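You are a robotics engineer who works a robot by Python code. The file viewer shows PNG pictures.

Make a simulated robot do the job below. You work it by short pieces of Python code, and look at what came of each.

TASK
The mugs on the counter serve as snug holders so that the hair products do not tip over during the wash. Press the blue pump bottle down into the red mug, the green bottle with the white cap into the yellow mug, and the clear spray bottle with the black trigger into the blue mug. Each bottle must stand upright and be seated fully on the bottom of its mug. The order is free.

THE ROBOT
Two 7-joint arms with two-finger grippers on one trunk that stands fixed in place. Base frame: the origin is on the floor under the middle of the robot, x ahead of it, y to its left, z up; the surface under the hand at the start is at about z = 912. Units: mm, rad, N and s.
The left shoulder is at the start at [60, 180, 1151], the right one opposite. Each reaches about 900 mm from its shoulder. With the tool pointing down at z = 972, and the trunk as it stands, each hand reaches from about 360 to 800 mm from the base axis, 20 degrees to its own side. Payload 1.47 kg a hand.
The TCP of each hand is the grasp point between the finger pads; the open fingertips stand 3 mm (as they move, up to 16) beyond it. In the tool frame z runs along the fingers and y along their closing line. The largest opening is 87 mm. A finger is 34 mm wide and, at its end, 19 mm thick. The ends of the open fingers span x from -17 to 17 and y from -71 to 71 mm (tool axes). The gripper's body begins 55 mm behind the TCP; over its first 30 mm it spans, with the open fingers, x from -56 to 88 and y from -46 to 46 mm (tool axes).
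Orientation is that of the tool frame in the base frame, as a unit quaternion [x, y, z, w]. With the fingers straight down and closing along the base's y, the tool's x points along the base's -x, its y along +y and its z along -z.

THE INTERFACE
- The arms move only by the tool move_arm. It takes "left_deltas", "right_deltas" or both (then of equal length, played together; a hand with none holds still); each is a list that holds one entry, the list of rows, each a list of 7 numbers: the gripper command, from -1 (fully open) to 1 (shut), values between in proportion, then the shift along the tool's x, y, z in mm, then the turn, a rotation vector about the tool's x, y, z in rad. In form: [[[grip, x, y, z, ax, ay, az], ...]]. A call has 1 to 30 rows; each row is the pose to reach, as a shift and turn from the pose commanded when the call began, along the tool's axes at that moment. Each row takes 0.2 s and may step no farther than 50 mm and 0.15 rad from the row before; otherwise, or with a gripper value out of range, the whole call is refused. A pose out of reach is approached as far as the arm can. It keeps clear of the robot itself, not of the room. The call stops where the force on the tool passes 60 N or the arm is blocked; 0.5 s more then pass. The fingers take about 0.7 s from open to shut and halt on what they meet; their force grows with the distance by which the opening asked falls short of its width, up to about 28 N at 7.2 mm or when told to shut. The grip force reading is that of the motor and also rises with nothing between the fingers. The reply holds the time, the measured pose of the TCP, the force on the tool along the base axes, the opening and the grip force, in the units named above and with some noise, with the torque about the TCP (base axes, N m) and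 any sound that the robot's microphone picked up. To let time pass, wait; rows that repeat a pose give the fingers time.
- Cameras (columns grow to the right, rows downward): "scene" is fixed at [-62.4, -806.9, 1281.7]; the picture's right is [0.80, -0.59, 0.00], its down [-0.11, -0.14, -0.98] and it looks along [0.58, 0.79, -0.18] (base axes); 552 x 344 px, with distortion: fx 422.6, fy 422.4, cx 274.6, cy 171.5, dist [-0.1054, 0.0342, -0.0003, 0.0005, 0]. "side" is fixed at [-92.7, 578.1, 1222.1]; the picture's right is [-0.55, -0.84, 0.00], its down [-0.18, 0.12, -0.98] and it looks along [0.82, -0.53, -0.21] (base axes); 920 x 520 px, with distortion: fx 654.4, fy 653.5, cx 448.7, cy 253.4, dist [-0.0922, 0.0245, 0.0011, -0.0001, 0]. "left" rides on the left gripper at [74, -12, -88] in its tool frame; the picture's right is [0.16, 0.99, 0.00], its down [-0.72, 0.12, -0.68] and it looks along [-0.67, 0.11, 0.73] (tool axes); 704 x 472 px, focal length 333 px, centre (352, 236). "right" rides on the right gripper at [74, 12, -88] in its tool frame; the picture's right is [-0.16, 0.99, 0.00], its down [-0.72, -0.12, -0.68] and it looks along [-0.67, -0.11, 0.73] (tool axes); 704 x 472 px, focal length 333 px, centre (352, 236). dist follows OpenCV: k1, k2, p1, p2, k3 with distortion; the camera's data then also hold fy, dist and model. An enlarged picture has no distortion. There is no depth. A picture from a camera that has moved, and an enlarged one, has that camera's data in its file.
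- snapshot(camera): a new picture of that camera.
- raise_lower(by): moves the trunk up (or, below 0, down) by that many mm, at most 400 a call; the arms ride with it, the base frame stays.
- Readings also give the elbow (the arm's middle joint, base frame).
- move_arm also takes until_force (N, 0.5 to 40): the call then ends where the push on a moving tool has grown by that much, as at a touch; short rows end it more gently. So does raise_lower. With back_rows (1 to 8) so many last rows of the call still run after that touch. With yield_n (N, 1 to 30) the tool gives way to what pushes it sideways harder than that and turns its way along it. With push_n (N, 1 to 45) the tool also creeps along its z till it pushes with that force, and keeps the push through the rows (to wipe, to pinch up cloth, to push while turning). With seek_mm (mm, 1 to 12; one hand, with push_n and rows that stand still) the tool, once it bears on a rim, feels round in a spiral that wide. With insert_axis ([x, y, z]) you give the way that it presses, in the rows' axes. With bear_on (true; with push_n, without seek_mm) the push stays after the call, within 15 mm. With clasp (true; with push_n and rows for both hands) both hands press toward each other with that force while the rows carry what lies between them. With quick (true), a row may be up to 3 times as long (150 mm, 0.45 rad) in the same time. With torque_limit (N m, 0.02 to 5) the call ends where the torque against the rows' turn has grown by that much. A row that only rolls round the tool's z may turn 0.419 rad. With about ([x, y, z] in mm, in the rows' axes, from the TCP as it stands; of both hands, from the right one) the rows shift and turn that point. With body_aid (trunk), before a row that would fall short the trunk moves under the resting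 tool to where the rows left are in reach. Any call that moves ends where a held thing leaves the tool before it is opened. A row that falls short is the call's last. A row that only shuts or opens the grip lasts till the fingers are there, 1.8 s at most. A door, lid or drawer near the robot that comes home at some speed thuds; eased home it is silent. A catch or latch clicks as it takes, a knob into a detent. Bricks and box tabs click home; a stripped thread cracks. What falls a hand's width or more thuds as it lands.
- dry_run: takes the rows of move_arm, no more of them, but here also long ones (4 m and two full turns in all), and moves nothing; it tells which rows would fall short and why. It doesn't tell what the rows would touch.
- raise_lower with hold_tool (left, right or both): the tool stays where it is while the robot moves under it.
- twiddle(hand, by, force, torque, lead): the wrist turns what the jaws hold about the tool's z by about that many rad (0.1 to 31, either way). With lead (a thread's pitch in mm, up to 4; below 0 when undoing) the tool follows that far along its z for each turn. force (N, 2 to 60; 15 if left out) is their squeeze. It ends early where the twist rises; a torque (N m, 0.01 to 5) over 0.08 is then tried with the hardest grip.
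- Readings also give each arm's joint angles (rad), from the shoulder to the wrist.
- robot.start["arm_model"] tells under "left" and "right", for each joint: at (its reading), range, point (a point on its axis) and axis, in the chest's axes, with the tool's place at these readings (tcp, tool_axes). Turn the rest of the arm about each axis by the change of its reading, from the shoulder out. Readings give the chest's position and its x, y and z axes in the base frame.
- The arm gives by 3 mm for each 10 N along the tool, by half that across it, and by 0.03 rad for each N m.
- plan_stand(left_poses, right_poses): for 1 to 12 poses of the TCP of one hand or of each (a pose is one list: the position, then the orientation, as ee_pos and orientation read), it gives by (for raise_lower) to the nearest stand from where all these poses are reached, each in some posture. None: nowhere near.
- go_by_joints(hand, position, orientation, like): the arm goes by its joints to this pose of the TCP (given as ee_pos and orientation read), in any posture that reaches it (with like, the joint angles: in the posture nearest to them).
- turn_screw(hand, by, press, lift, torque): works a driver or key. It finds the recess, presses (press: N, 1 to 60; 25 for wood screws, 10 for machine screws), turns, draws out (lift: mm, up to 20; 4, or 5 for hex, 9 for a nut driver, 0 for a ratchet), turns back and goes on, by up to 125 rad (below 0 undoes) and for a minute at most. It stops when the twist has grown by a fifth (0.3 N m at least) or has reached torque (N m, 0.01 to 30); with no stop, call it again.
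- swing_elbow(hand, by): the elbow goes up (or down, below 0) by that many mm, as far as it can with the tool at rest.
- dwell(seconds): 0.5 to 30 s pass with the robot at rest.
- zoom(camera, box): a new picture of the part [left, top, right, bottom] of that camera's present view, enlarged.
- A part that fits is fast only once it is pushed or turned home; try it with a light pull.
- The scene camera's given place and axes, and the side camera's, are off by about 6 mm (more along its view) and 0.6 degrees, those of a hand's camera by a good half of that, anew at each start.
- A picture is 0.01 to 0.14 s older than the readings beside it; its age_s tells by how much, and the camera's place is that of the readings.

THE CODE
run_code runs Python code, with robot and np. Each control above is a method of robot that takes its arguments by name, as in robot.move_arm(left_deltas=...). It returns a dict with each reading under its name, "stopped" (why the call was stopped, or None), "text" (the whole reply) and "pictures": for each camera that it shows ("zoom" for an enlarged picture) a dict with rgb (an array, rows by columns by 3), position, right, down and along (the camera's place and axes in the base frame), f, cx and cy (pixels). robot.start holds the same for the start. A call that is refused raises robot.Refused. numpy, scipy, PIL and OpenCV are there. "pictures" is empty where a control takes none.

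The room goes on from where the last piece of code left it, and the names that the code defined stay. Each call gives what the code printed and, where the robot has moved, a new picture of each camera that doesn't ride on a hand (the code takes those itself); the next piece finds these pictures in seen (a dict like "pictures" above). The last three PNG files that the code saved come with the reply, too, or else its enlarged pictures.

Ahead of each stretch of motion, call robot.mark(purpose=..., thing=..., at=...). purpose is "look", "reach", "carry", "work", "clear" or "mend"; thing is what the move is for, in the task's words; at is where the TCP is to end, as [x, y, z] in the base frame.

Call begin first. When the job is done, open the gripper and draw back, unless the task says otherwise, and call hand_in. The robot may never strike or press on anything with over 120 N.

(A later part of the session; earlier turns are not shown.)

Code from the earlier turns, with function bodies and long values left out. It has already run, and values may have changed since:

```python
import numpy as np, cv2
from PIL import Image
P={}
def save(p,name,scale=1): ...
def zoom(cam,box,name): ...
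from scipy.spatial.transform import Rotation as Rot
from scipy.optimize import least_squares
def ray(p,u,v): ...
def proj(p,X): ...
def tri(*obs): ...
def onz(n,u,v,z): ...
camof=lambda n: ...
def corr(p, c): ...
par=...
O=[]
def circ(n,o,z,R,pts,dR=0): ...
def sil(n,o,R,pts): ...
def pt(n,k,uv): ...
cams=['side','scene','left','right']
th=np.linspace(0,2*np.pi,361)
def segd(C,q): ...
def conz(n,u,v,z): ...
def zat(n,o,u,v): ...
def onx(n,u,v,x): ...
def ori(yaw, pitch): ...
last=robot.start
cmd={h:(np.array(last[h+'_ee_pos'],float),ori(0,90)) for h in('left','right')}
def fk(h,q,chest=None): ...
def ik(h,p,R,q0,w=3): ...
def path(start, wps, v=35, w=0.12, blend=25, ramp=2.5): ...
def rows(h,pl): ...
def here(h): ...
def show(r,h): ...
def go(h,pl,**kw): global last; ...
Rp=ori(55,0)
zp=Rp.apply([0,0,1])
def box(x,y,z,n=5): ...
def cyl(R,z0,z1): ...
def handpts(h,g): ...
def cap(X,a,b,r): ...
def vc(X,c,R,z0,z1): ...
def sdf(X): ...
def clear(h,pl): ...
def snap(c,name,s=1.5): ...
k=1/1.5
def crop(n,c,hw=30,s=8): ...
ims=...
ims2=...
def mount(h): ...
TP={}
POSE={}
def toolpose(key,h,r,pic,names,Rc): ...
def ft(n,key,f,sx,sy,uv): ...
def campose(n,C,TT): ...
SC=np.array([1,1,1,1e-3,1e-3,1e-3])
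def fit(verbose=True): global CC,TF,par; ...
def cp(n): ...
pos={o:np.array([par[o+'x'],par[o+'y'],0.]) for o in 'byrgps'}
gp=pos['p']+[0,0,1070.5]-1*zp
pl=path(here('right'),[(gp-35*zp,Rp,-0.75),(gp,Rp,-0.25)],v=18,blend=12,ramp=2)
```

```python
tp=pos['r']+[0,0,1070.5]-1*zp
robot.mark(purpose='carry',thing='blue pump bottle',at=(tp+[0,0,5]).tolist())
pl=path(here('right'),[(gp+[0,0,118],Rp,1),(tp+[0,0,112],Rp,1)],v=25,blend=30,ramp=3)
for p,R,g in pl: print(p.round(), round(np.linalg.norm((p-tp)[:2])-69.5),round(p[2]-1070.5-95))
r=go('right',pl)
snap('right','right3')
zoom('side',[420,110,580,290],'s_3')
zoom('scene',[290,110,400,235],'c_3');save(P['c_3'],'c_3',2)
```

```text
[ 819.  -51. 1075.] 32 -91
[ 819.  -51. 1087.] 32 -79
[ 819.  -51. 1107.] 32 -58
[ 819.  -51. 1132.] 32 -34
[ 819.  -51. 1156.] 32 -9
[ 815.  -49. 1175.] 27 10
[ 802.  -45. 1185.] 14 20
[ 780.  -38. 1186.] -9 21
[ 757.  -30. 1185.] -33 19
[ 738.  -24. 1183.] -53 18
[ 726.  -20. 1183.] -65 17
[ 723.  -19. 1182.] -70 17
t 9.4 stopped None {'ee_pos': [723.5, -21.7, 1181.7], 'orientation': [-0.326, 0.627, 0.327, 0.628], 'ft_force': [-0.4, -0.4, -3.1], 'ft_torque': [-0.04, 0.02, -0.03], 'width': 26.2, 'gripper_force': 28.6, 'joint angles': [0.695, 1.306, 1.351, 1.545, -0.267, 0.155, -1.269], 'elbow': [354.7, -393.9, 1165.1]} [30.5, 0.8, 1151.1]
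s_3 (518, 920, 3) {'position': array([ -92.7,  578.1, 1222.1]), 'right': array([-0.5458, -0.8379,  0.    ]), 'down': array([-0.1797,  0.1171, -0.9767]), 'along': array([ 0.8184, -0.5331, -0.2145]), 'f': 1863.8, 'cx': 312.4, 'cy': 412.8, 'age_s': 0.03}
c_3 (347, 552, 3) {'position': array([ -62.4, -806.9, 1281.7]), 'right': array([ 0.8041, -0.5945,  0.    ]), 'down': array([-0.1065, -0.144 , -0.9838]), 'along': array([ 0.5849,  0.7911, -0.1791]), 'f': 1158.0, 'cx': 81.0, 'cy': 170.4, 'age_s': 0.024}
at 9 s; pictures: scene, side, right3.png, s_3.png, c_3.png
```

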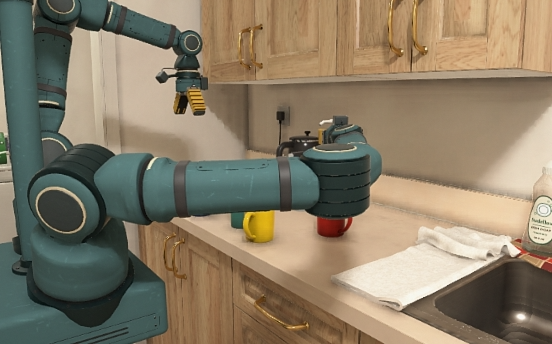

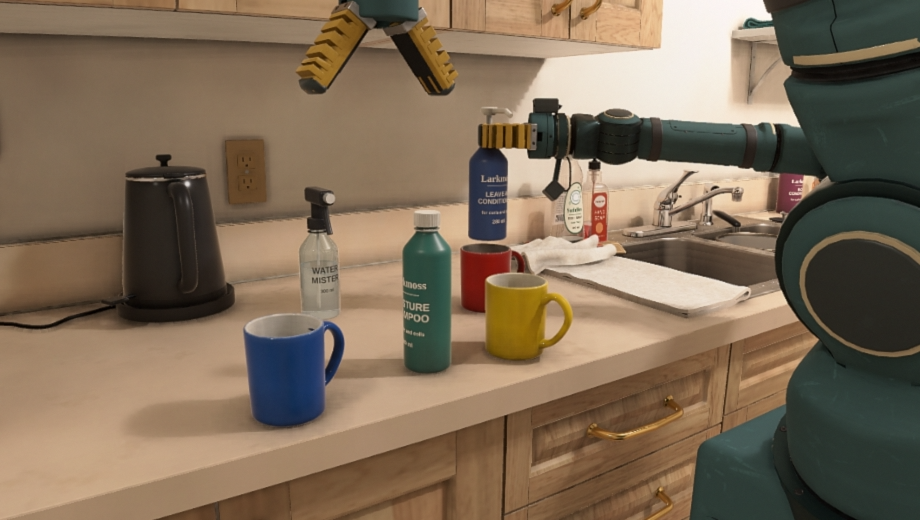

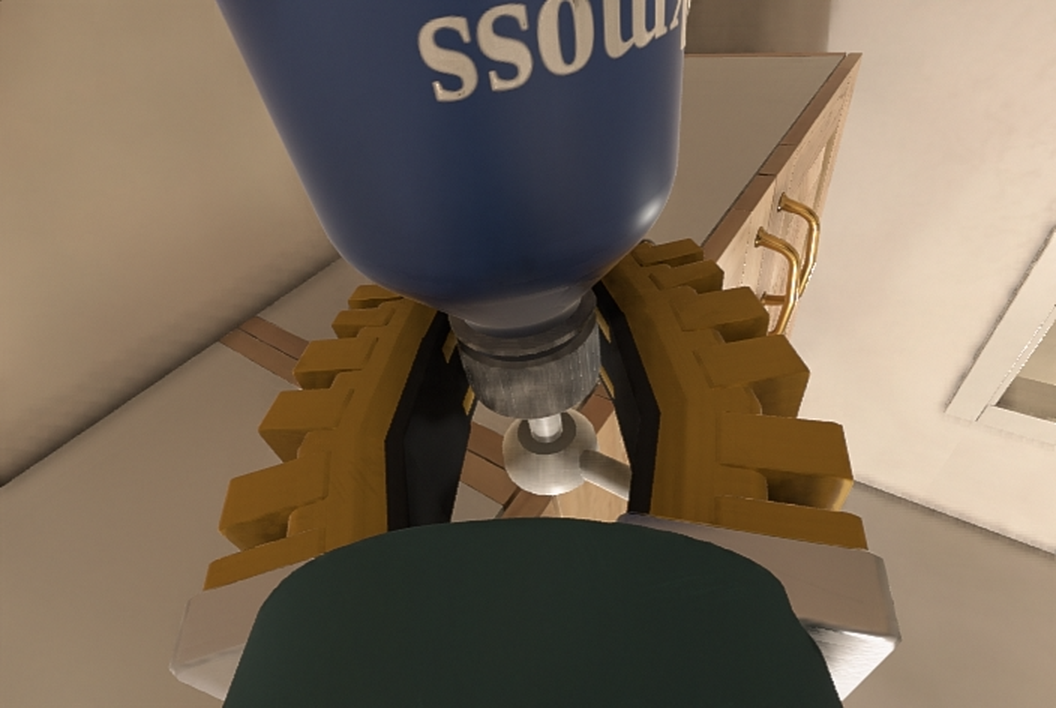

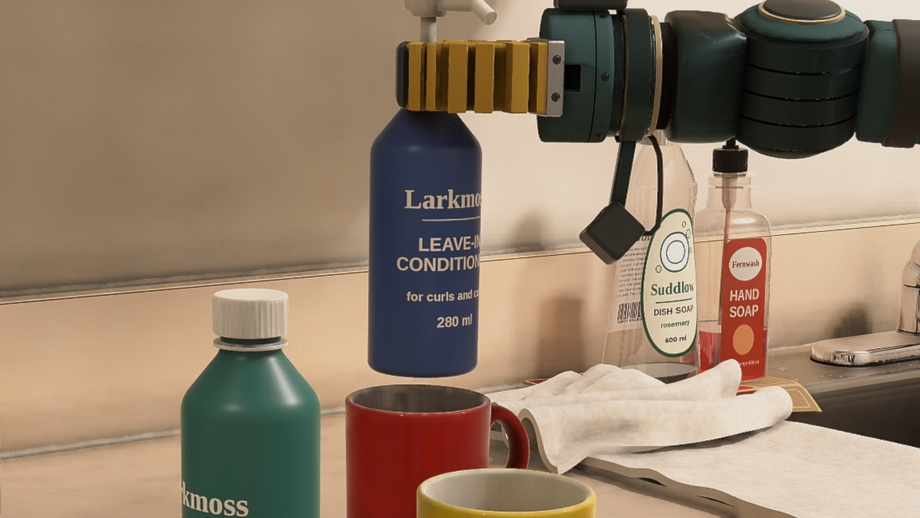

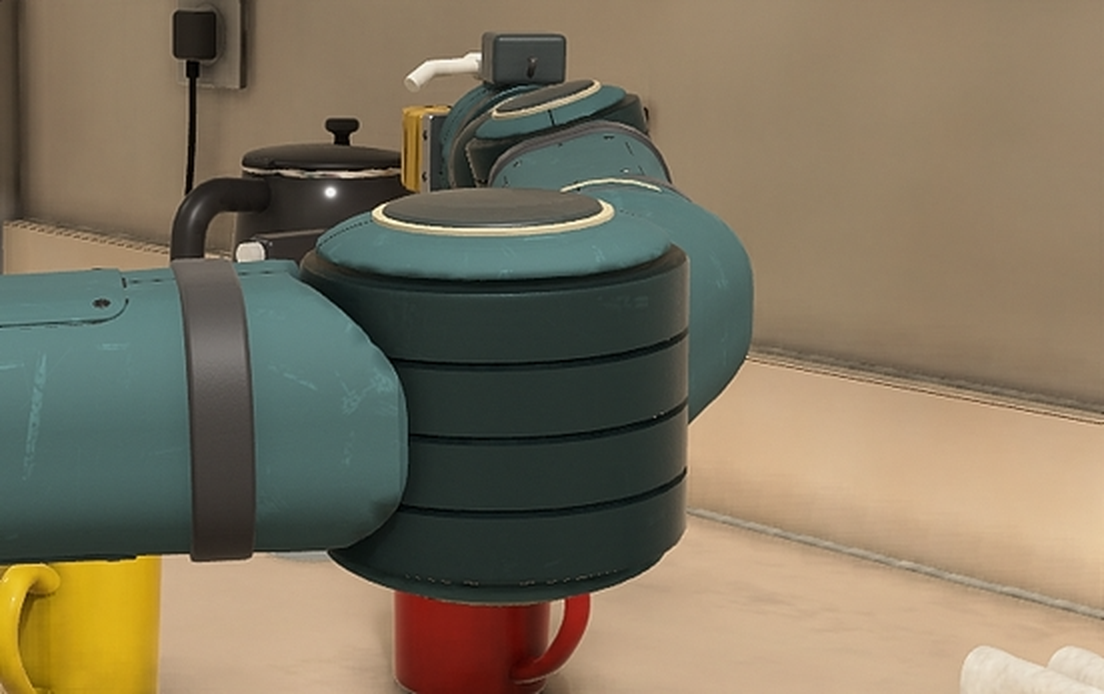

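```python
toolpose('R3','right',last,P['right3'],['right3'],Rp);TF['R3']=TP.pop('R3')
def axisfit(obs,R,c0,z0,z1):
    def f(x):
        a=np.r_[x[:2],z0];u=np.r_[x[2:4],z1]-a;r=[]
        for n,pts,RR in obs:
            p=cp(n)
            for q in pts:
                o,d=ray(p,*q);m=np.cross(d,u);r.append(abs((a-o)@m)/np.linalg.norm(m)-(RR or R))
        return r
    s=least_squares(f,np.r_[c0[:2],c0[:2]]);print('low',s.x[:2].round(1),'high',s.x[2:].round(1),'res',s.fun.round(1));return s.x
x=axisfit([('s_3',[(370,155),(482.5,155),(368,355),(478,355)],0),('right3',np.array([(220,10),(312,205),(686,10),(679,150)])*k,0),('right3',np.array([(461,355),(598,340)])*k,15.8)],30,pos['r'],1024,1182)
print('mug',pos['r'])
print('nozzle',proj(cp('c_3'),np.array([par['pnx'],par['pny'],par['pnz']])+pos['r']-pos['p']+[0,0,111]),'seen',(411/2,84/2))
snap('left','left3')
```

```text
R3 [ 723.8  -20.6 1181.6]
low [721.7 -19.8] high [723.7 -21.1] res [-0.1  0.2  0.1  0.  -0.  -0.  -0.1  0.  -0.5 -0.4]
mug [723.12302148 -18.01995896   0.        ]
nozzle [[201.60731645  43.09618726]] seen (205.5, 42.0)
at 9 s; pictures: left3.png
```

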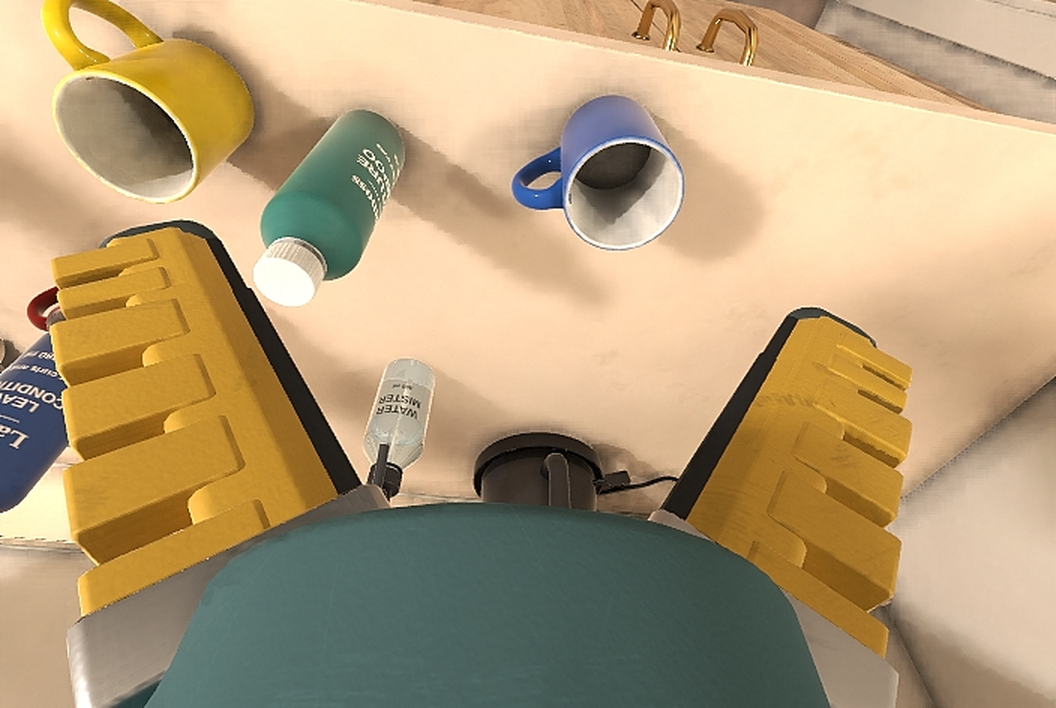

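```python
p0=cmd['right'][0];c=p0+[0.6,2.4,0]
zs=list(np.linspace(p0[2]-8,1083,10))+list(np.arange(1081.5,1068,-1.5))
pl=[(np.r_[c[:2],z],Rp,1) for z in zs]
robot.mark(purpose='work',thing='blue pump bottle into the red mug',at=[float(c[0]),float(c[1]),1075])
r=go('right',pl,until_force=12)
snap('right','right4')
zoom('side',[430,160,620,310],'s_4')
```

```text
time: 15.6
left_ee_pos: [460.0, 296.4, 1237.7]
left_orientation: [0.0, 1.0, 0.0, 0.0]
left_ft_force: [-0.3, -0.2, 0.7]
left_ft_torque: [0.03, -0.01, -0.03]
left_width: 86.7
left_gripper_force: 0.1
left_joint angles: [0.072, 0.086, 0.04, 1.768, -0.368, 1.295, 0.07]
left_elbow: [128.3, 304.3, 1491.3]
right_ee_pos: [725.0, -17.1, 1078.2]
right_orientation: [-0.328, 0.624, 0.326, 0.63]
right_ft_force: [0.2, -0.3, 0.5]
right_ft_torque: [-0.06, -0.09, -0.03]
right_width: 26.2
right_gripper_force: 28.5
right_joint angles: [0.752, 1.55, 1.354, 1.522, -0.377, 0.175, -1.415]
right_elbow: [351.1, -387.2, 1074.5]
right joints allow a turn about the tool's z of: [5.76, -2.269]
trunk travel left (down, up): [-151.0, 79.0]
chest position: [30.3, 0.8, 1151.1]
chest axes: [[1.0, 0.0, 0.0001], [0.0, 1.0, 0.0], [-0.0001, 0.0, 1.0]]
stopped in row 18 (right hand): the force on the tool changed by as much as was asked; the commanded pose now lies on the row's line, as far along as the tool got
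s_4 (518, 920, 3) {'position': array([ -92.7,  578.1, 1222.1]), 'right': array([-0.5458, -0.8379,  0.    ]), 'down': array([-0.1797,  0.1171, -0.9767]), 'along': array([ 0.8184, -0.5331, -0.2145]), 'f': 2236.4, 'cx': 196.7, 'cy': 322.5, 'age_s': 0.048}
at 16 s; pictures: scene, side, right4.png, s_4.png
```

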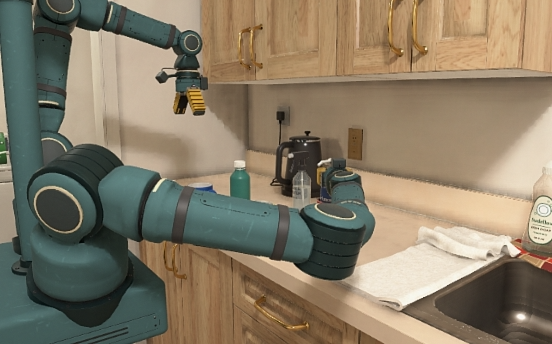

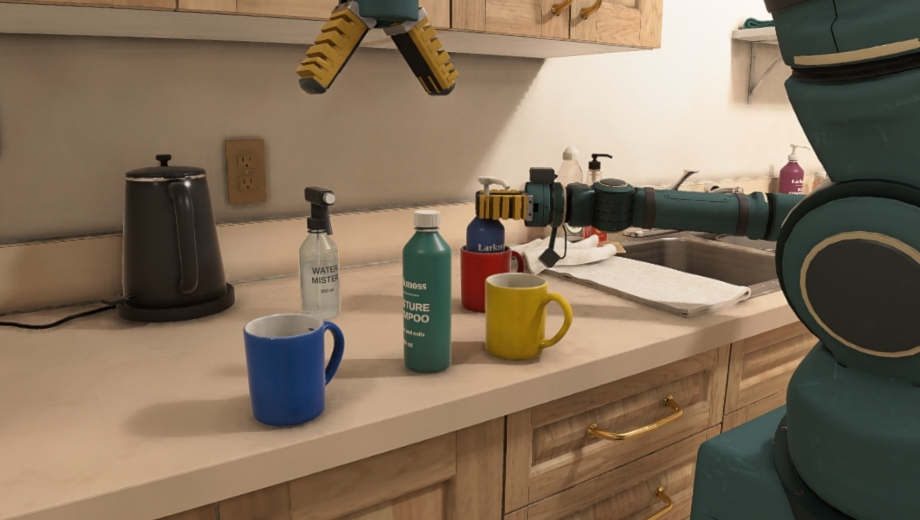

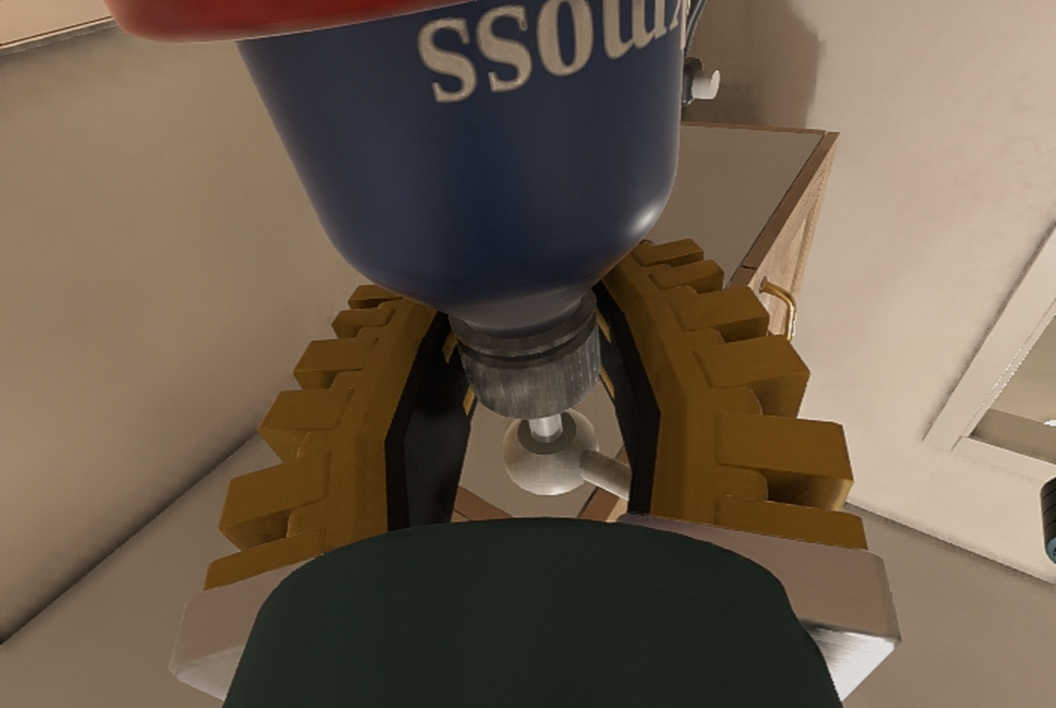

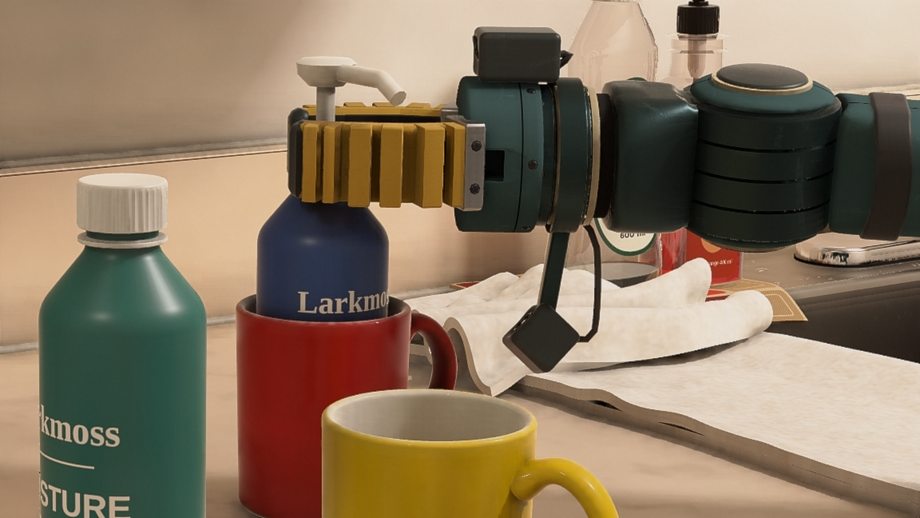

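```python
print('pump top before',zat('s_1','p',262,53),'now',zat('s_4','r',326,59),fk('right',last['right_joint angles'])[0])
b=pos['b'][:2]
for z in (915,917,919,921,923):
    d=np.array([np.linalg.norm(conz('l_bmug',u,v,z)[:2]-b) for u,v in [(287,250),(320,272),(365,281),(440,251),(470,217),(485,175)]]);print('floor',z,d.round(1),d.std().round(2))
p0=cmd['right'][0];Rn=cmd['right'][1]
pl=[(p0,Rn,0.15),(p0,Rn,-0.15),(p0,Rn,-0.4)]+path((p0,Rn,-0.4),[(p0-70*zp,Rp,-1),(np.array([600,-230,1150.]),ori(42,0),-1)],v=30,blend=25,ramp=3)
pos['p']=pos['r']+[0,0,7]
clear('right',pl[3:]);print(len(pl),robot.dry_run(right_deltas=rows('right',pl))['text'])
q=np.array(last['right_joint angles'])
for p,R,g in pl: q,e=ik('right',p,R,q)
print(q,fk('right',q)[2].round(),proj(P['scene0'],fk('right',q)[2][[1,3,5]]))
```

```text
pump top before (np.float64(1112.5), np.float64(0.5)) now (np.float64(1119.5), np.float64(0.6)) [ 724.69877082  -17.31340616 1077.3990985 ]
floor 915 [34.7 35.  35.8 36.  36.2 35.5] 0.53
floor 917 [34.2 34.3 34.9 35.1 35.4 35. ] 0.43
floor 919 [33.7 33.5 34.  34.2 34.6 34.5] 0.39
floor 921 [33.3 32.8 33.  33.3 33.9 34. ] 0.43
floor 923 [32.8 32.1 32.1 32.3 33.1 33.5] 0.54
{'r': (26.2, 'cam', 0), 'p': (11.2, 'finger', 1), 'counter': (56.3, 'cam', 0)}
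15 every row is in reach
[ 1.37275949  1.25356848  1.5187156   2.02365174 -0.28388929  0.09584982 -1.30267312] [[  60. -122.  995.]
 [  60. -179. 1151.]
 [  81. -286. 1148.]
 [ 165. -529. 1142.]
 [ 274. -495. 1144.]
 [ 457. -359. 1150.]
 [ 509. -312. 1150.]] [[ 82.81704924 188.91164171]
 [294.61018946 252.9538643 ]
 [367.81926825 177.45277475]]
at 16 s; pictures: scene, side
```

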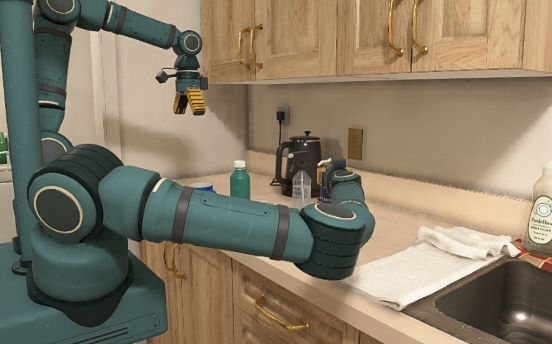

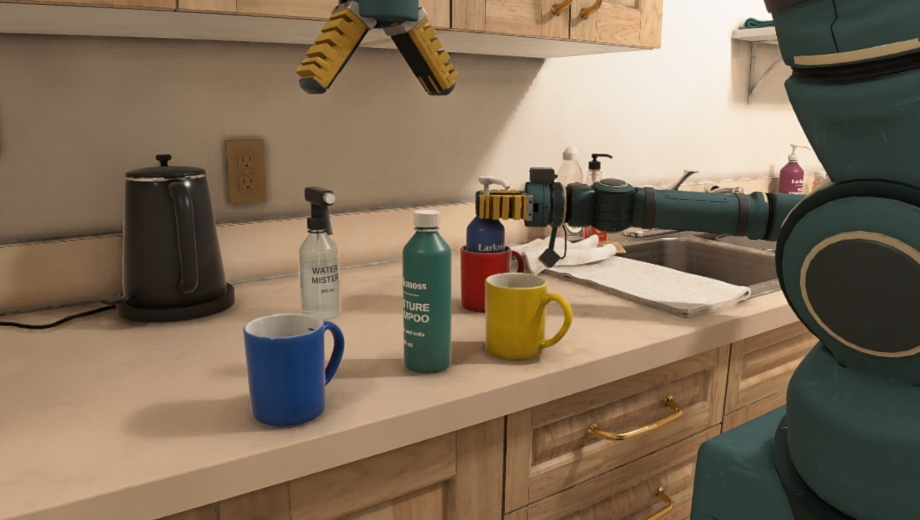

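```python
def sim(h,pl,verbose=False):
    q=np.array(last[h+'_joint angles'])
    for p,R,g in pl:
        q,e=ik(h,p,R,q)
        if verbose: print(np.round(p),q.round(2),round(e,1),'elbow',fk(h,q)[2][3].round(),'wrist',fk(h,q)[2][5].round())
    return q
for end,Re in [([600,-200,1200],ori(0,90)),([620,-200,1200],ori(20,70)),([650,-180,1200],ori(35,55))]:
    pl=[(p0,Rn,0.15),(p0,Rn,-0.15),(p0,Rn,-0.4)]+path((p0,Rn,-0.4),[(p0-60*zp+[0,0,3],Rp,-1),(np.array(end,float),Re,-1)],v=30,w=.13,blend=25,ramp=3)
    q=sim('right',pl);J=fk('right',q)[2];print(len(pl),q.round(2),J[3].round(),J[5].round(),proj(P['scene0'],J[[1,3,5]]).round().tolist());clear('right',pl[3:])
```

```text
22 [-0.15  0.51 -0.05  1.36 -0.33  1.32  0.2 ] [ 270. -253. 1442.] [ 600. -200. 1392.] [[83.0, 189.0], [232.0, -15.0], [359.0, 40.0]]
{'r': (26.3, 'cam', 0), 'p': (10.3, 'finger', 1), 'counter': (56.6, 'cam', 0), 'cab': (70.7, 'body', 18)}
19 [ 0.06  0.4   0.18  1.56 -0.4   0.91 -0.11] [ 235. -292. 1452.] [ 558. -222. 1381.] [[83.0, 189.0], [225.0, -33.0], [353.0, 44.0]]
{'r': (26.2, 'cam', 0), 'p': (10.2, 'finger', 1), 'counter': (56.5, 'cam', 0)}
16 [ 0.33  0.44  0.48  1.59 -0.31  0.68 -0.44] [ 241. -328. 1432.] [ 560. -243. 1358.] [[83.0, 189.0], [243.0, -23.0], [361.0, 55.0]]
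{'r': (26.2, 'cam', 0), 'p': (10.3, 'finger', 1), 'counter': (56.6, 'cam', 0), 'cab': (71.9, 'body', 12)}
at 16 s; pictures: none, as the robot has not moved
```

```python
end=np.array([620,-190,1195.])
pl=[(p0,Rn,0.15),(p0,Rn,-0.2)]+path((p0,Rn,-0.3),[(p0-60*zp+[0,0,2],Rp,-1),(end,ori(30,58),-1)],v=30,w=.12,blend=25,ramp=3)
clear('right',pl[2:])
robot.mark(purpose='clear',thing='blue pump bottle',at=end.tolist())
r=go('right',pl)
zoom('side',[430,160,620,310],'s_5')
zoom('scene',[280,140,390,250],'c_5');save(P['c_5'],'c_5',2)
snap('right','right5')
```

```text
{'r': (26.1, 'cam', 0), 'p': (10.5, 'finger', 1), 'counter': (56.5, 'cam', 0)}
t 19.9 stopped None {'ee_pos': [620.3, -189.9, 1196.5], 'orientation': [-0.246, 0.931, 0.071, 0.262], 'ft_force': [0.1, -0.4, 1.0], 'ft_torque': [0.0, 0.0, -0.01], 'width': 85.2, 'gripper_force': 0.3, 'joint angles': [0.215, 0.347, 0.314, 1.691, -0.286, 0.668, -0.361], 'elbow': [215.5, -312.8, 1454.8]} [30.4, 0.9, 1151.1]
s_5 (518, 920, 3) {'position': array([ -92.7,  578.1, 1222.1]), 'right': array([-0.5458, -0.8379,  0.    ]), 'down': array([-0.1797,  0.1171, -0.9767]), 'along': array([ 0.8184, -0.5331, -0.2145]), 'f': 2236.4, 'cx': 196.7, 'cy': 322.5, 'age_s': 0.042}
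c_5 (347, 552, 3) {'position': array([ -62.4, -806.9, 1281.7]), 'right': array([ 0.8041, -0.5945,  0.    ]), 'down': array([-0.1065, -0.144 , -0.9838]), 'along': array([ 0.5849,  0.7911, -0.1791]), 'f': 1316.8, 'cx': 85.7, 'cy': 99.0, 'age_s': 0.037}
at 20 s; pictures: scene, side, s_5.png, c_5.png, right5.png
```

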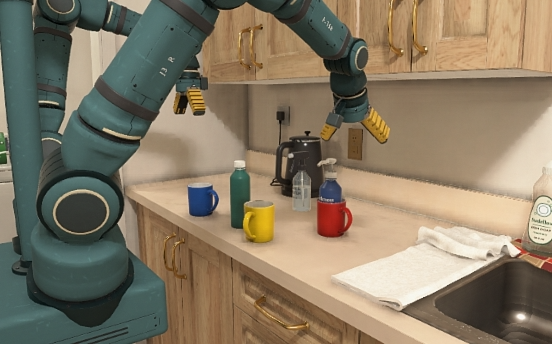

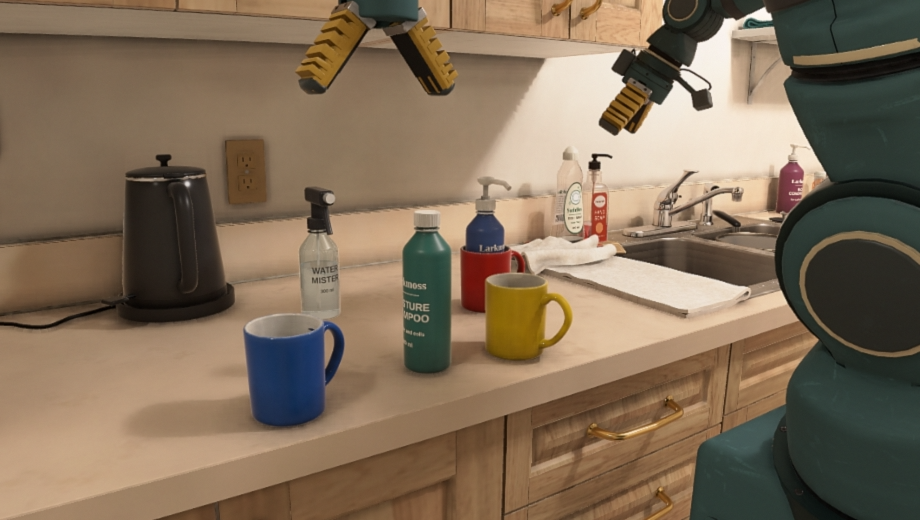

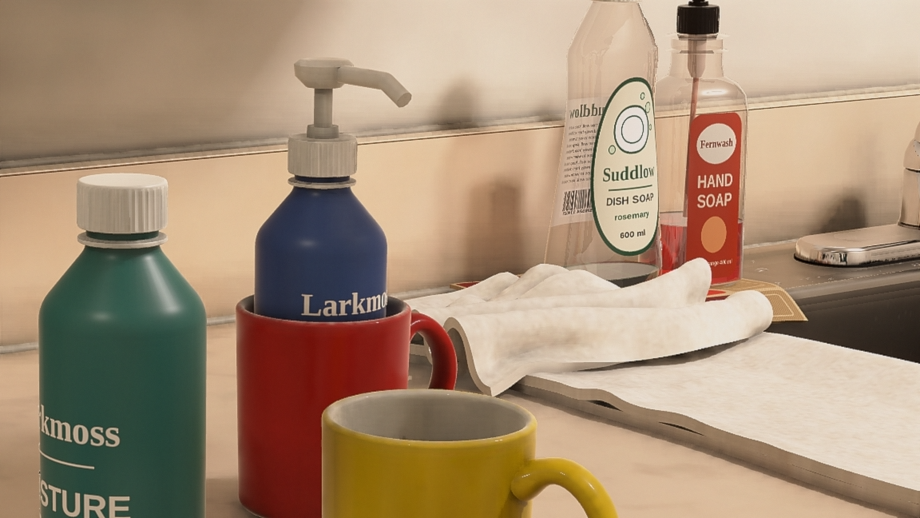

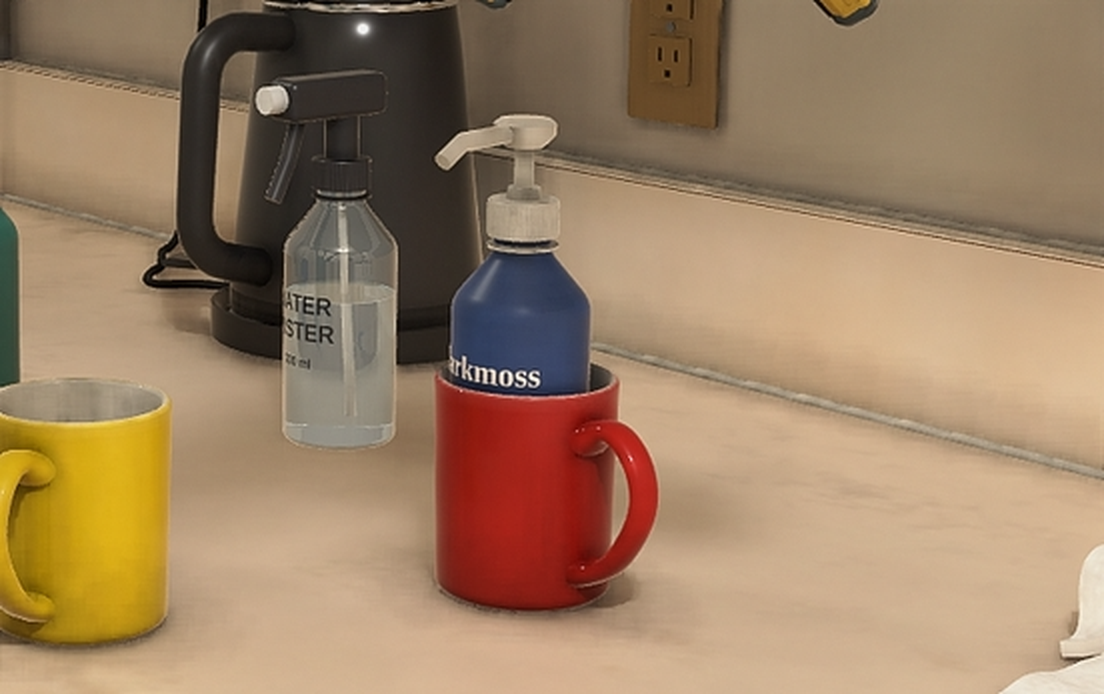

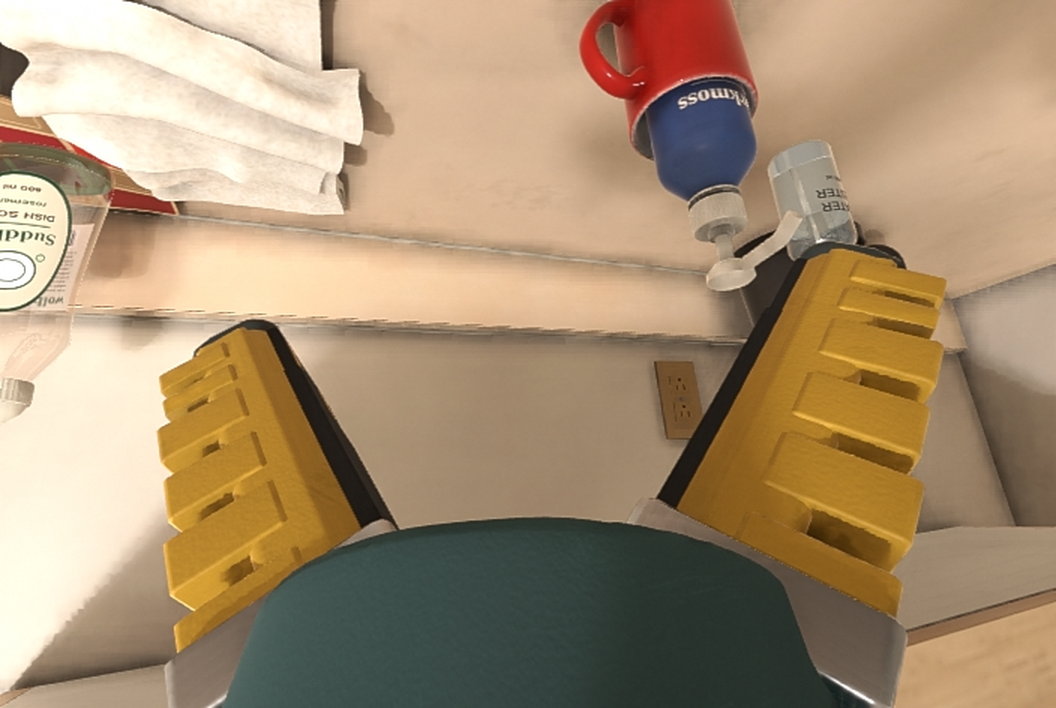

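```python
Rd=ori(0,90);cmd['left']=(np.array([460.8,296.4,1237.6]),Rd)
gg=pos['g']+[0,0,1094]
pl=path(here('left'),[(gg+[0,0,50],Rd,-0.55),(gg,Rd,-0.3)],v=28,blend=25,ramp=3)
clear('left',pl)
robot.mark(purpose='reach',thing='green bottle with the white cap',at=gg.tolist())
r=go('left',pl+[(gg,Rd,0.1),(gg,Rd,1)])
snap('left','left6')
zoom('side',[370,160,590,390],'s_6')
zoom('scene',[180,125,290,255],'c_6');save(P['c_6'],'c_6',2)
```

```text
{'g': (11.9, 'finger', 11)}
t 23.6 stopped None {'ee_pos': [561.4, 187.5, 1095.1], 'orientation': [-0.001, 1.0, 0.0, 0.001], 'ft_force': [-0.3, 0.1, 2.8], 'ft_torque': [-0.01, -0.03, 0.02], 'width': 19.0, 'gripper_force': 30.0, 'joint angles': [-0.037, 0.51, 0.056, 1.698, -0.447, 1.011, 0.342], 'elbow': [270.6, 276.2, 1438.1]} [30.2, 0.7, 1151.2]
s_6 (518, 920, 3) {'position': array([ -92.7,  578.1, 1222.1]), 'right': array([-0.5458, -0.8379,  0.    ]), 'down': array([-0.1797,  0.1171, -0.9767]), 'along': array([ 0.8184, -0.5331, -0.2145]), 'f': 1459.7, 'cx': 389.2, 'cy': 210.1, 'age_s': 0.032}
c_6 (347, 552, 3) {'position': array([ -62.4, -806.9, 1281.7]), 'right': array([ 0.8041, -0.5945,  0.    ]), 'down': array([-0.1065, -0.144 , -0.9838]), 'along': array([ 0.5849,  0.7911, -0.1791]), 'f': 1116.2, 'cx': 381.7, 'cy': 123.7, 'age_s': 0.026}
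at 24 s; pictures: scene, side, left6.png, s_6.png, c_6.png
```

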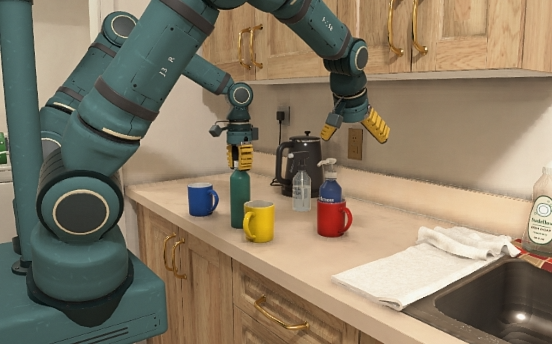

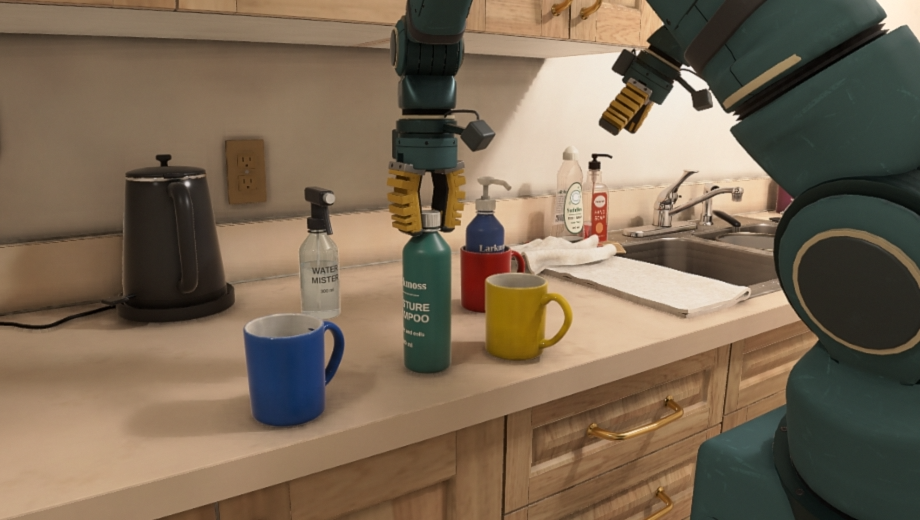

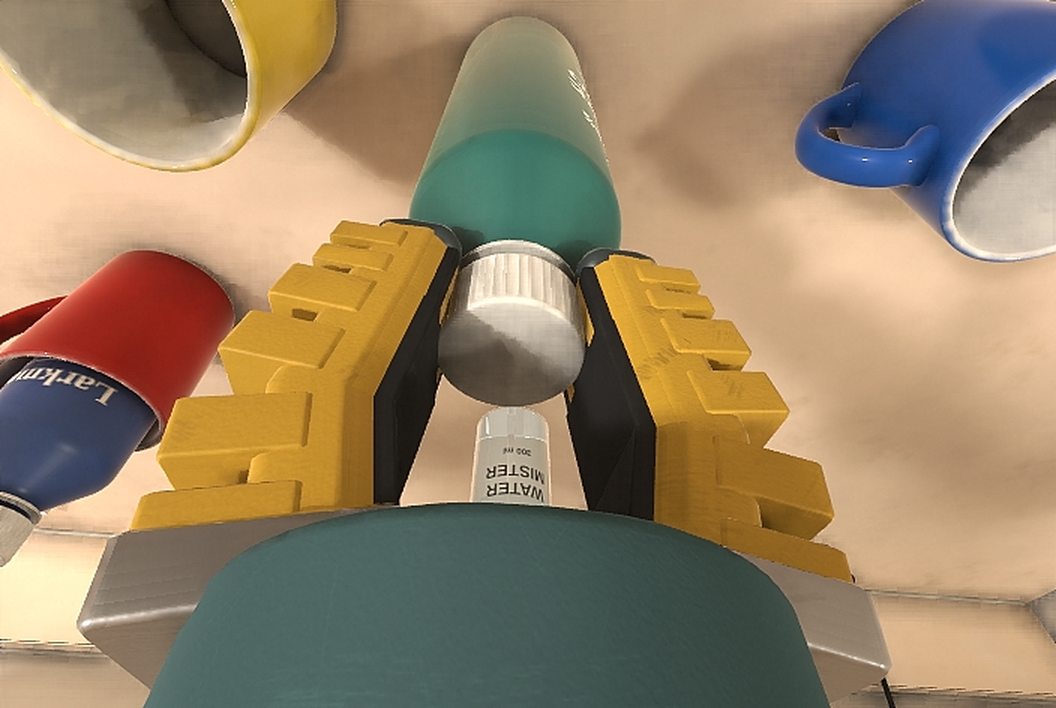

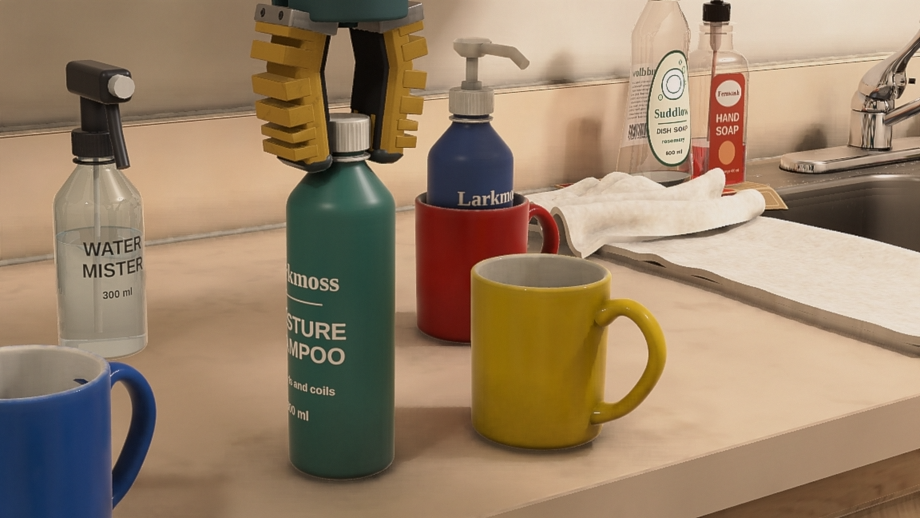

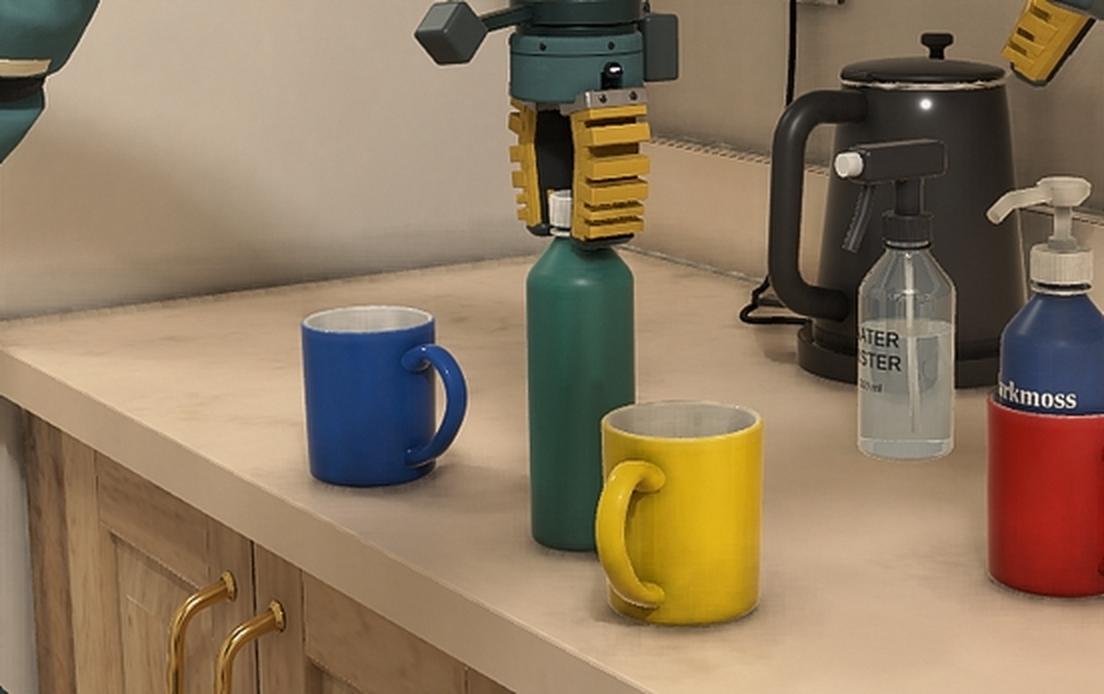

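```python
r6=last
tg=pos['y']+[0,0,1094]
robot.mark(purpose='carry',thing='green bottle with the white cap',at=(tg+[0,0,7]).tolist())
pl=path(here('left'),[(gg+[-1,-8,120],Rd,1),(tg+[0,0,114],Rd,1)],v=25,blend=35,ramp=3)
print([(round(np.linalg.norm((p-tg)[:2])-68.5),round(p[2]-1094-95)) for p,R,g in pl])
r=go('left',pl)
snap('left','left7')
zoom('side',[440,110,590,320],'s_7')
zoom('scene',[215,105,305,225],'c_7');save(P['c_7'],'c_7',2)
```

```text
[(55, -91), (54, -79), (53, -60), (51, -36), (49, -13), (44, 7), (32, 19), (14, 23), (-10, 22), (-33, 21), (-53, 20), (-65, 19), (-68, 19)]
t 26.5 stopped None {'ee_pos': [543.3, 66.3, 1206.9], 'orientation': [0.0, 1.0, 0.0, 0.001], 'ft_force': [0.3, -0.5, -2.9], 'ft_torque': [-0.01, 0.0, 0.01], 'width': 17.4, 'gripper_force': 30.5, 'joint angles': [-0.284, 0.478, 0.131, 1.545, -0.398, 1.286, 0.552], 'elbow': [249.0, 226.5, 1460.2]} [30.7, 0.8, 1151.1]
s_7 (518, 920, 3) {'position': array([ -92.7,  578.1, 1222.1]), 'right': array([-0.5458, -0.8379,  0.    ]), 'down': array([-0.1797,  0.1171, -0.9767]), 'along': array([ 0.8184, -0.5331, -0.2145]), 'f': 1597.0, 'cx': 296.6, 'cy': 353.8, 'age_s': 0.039}
c_7 (347, 552, 3) {'position': array([ -62.4, -806.9, 1281.7]), 'right': array([ 0.8041, -0.5945,  0.    ]), 'down': array([-0.1065, -0.144 , -0.9838]), 'along': array([ 0.5849,  0.7911, -0.1791]), 'f': 1214.2, 'cx': 318.1, 'cy': 192.1, 'age_s': 0.033}
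at 27 s; pictures: scene, side, left7.png, s_7.png, c_7.png
```

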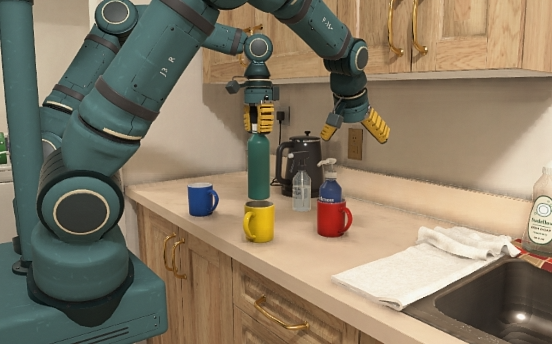

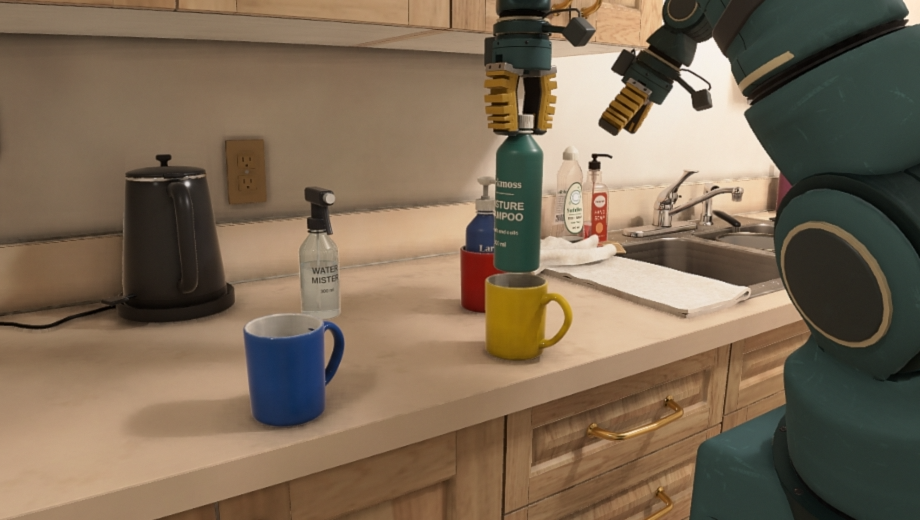

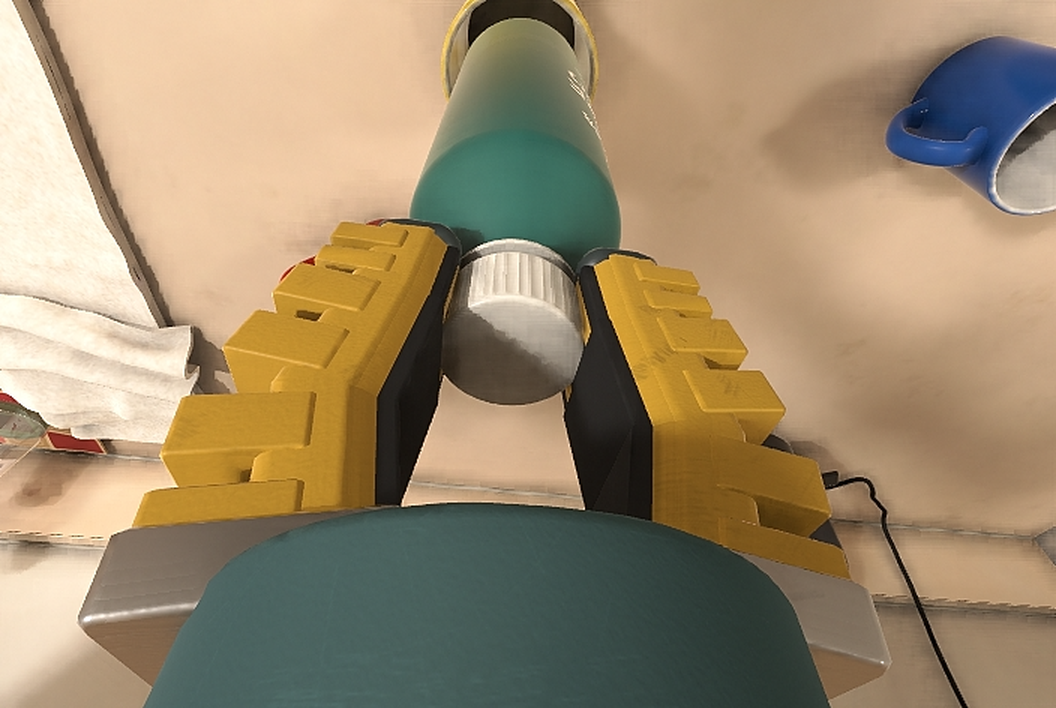

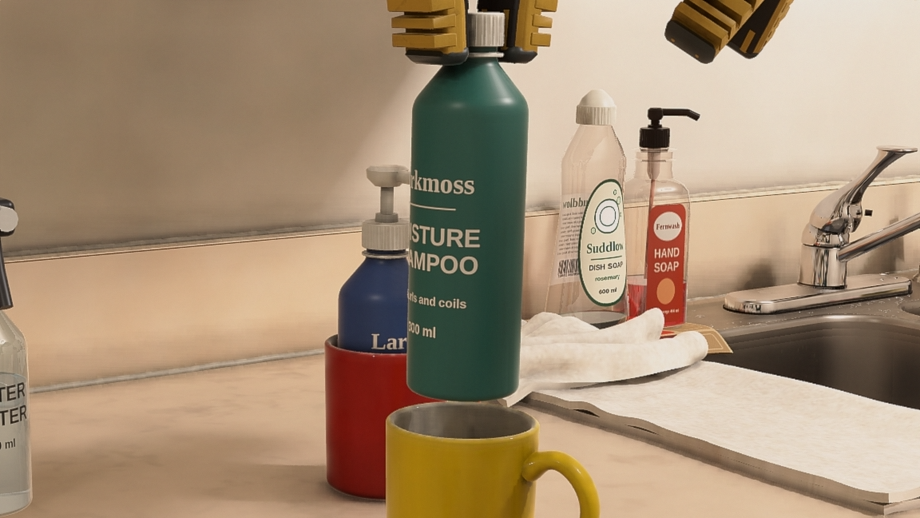

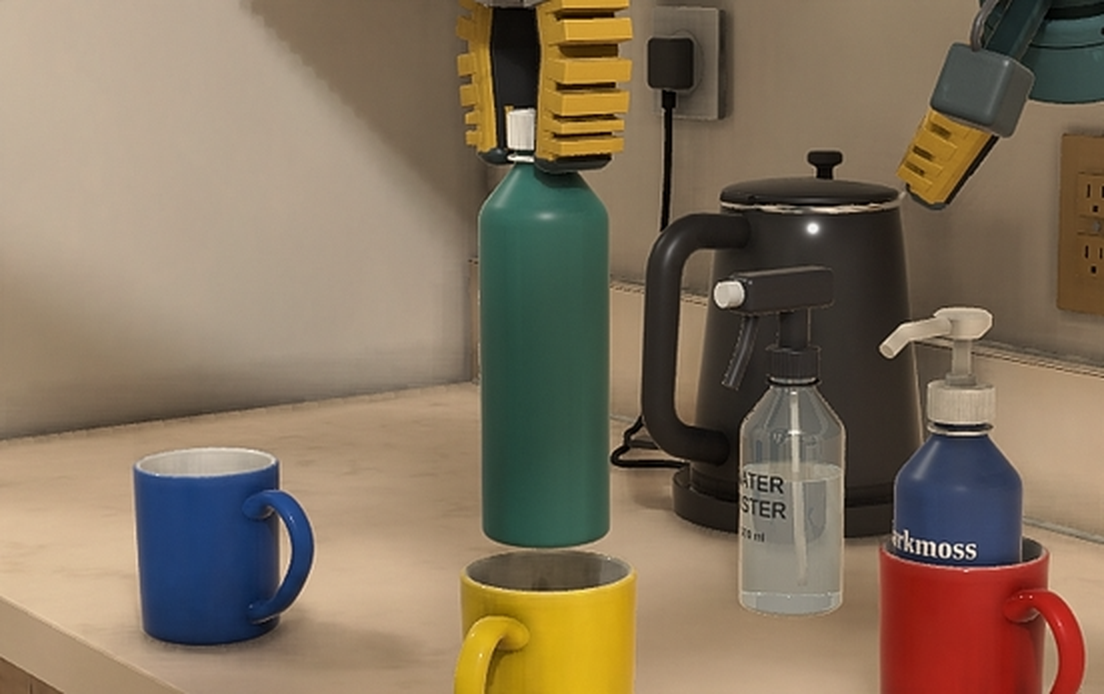

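```python
p0=cmd['left'][0];c=p0+[0.7,-0.6,0]
zs=list(np.linspace(p0[2]-8,1107,10))+list(np.arange(1105.3,1091,-1.7))
pl=[(np.r_[c[:2],z],Rd,1) for z in zs]
robot.mark(purpose='work',thing='green bottle into the yellow mug',at=[float(c[0]),float(c[1]),1101])
r=go('left',pl,until_force=13)
snap('left','left8')
zoom('side',[370,190,590,390],'s_8')
print(fk('left',r6['left_joint angles'])[0],fk('left',last['left_joint angles'])[0])
```

```text
time: 32.6
left_ee_pos: [543.4, 65.1, 1101.8]
left_orientation: [-0.001, 1.0, 0.0, 0.001]
left_ft_force: [-0.4, 0.1, -2.0]
left_ft_torque: [0.03, -0.09, 0.03]
left_width: 17.4
left_gripper_force: 30.2
left_joint angles: [-0.25, 0.574, 0.086, 1.707, -0.447, 1.025, 0.593]
left_elbow: [279.0, 219.5, 1440.6]
right_ee_pos: [620.2, -189.6, 1196.5]
right_orientation: [-0.247, 0.93, 0.072, 0.262]
right_ft_force: [0.4, -1.5, -0.1]
right_ft_torque: [-0.01, 0.02, -0.02]
right_width: 85.2
right_gripper_force: 0.0
right_joint angles: [0.215, 0.347, 0.314, 1.691, -0.286, 0.667, -0.361]
right_elbow: [215.5, -312.8, 1454.8]
left joints allow a turn about the tool's z of: [4.014, -3.665]
trunk travel left (down, up): [-151.0, 79.0]
chest position: [30.2, 0.9, 1151.1]
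chest axes: [[1.0, 0.0, 0.0002], [0.0, 1.0, -0.0001], [-0.0002, 0.0001, 1.0]]
stopped in row 18 (left hand): the force on the tool changed by as much as was asked; the commanded pose now lies on the row's line, as far along as the tool got
s_8 (518, 920, 3) {'position': array([ -92.7,  578.1, 1222.1]), 'right': array([-0.5458, -0.8379,  0.    ]), 'down': array([-0.1797,  0.1171, -0.9767]), 'along': array([ 0.8184, -0.5331, -0.2145]), 'f': 1679.5, 'cx': 378.6, 'cy': 163.8, 'age_s': 0.047}
[ 561.84746884  187.69795932 1094.26795171] [ 543.97733277   66.13296275 1102.04844739]
at 33 s; pictures: scene, side, left8.png, s_8.png
```

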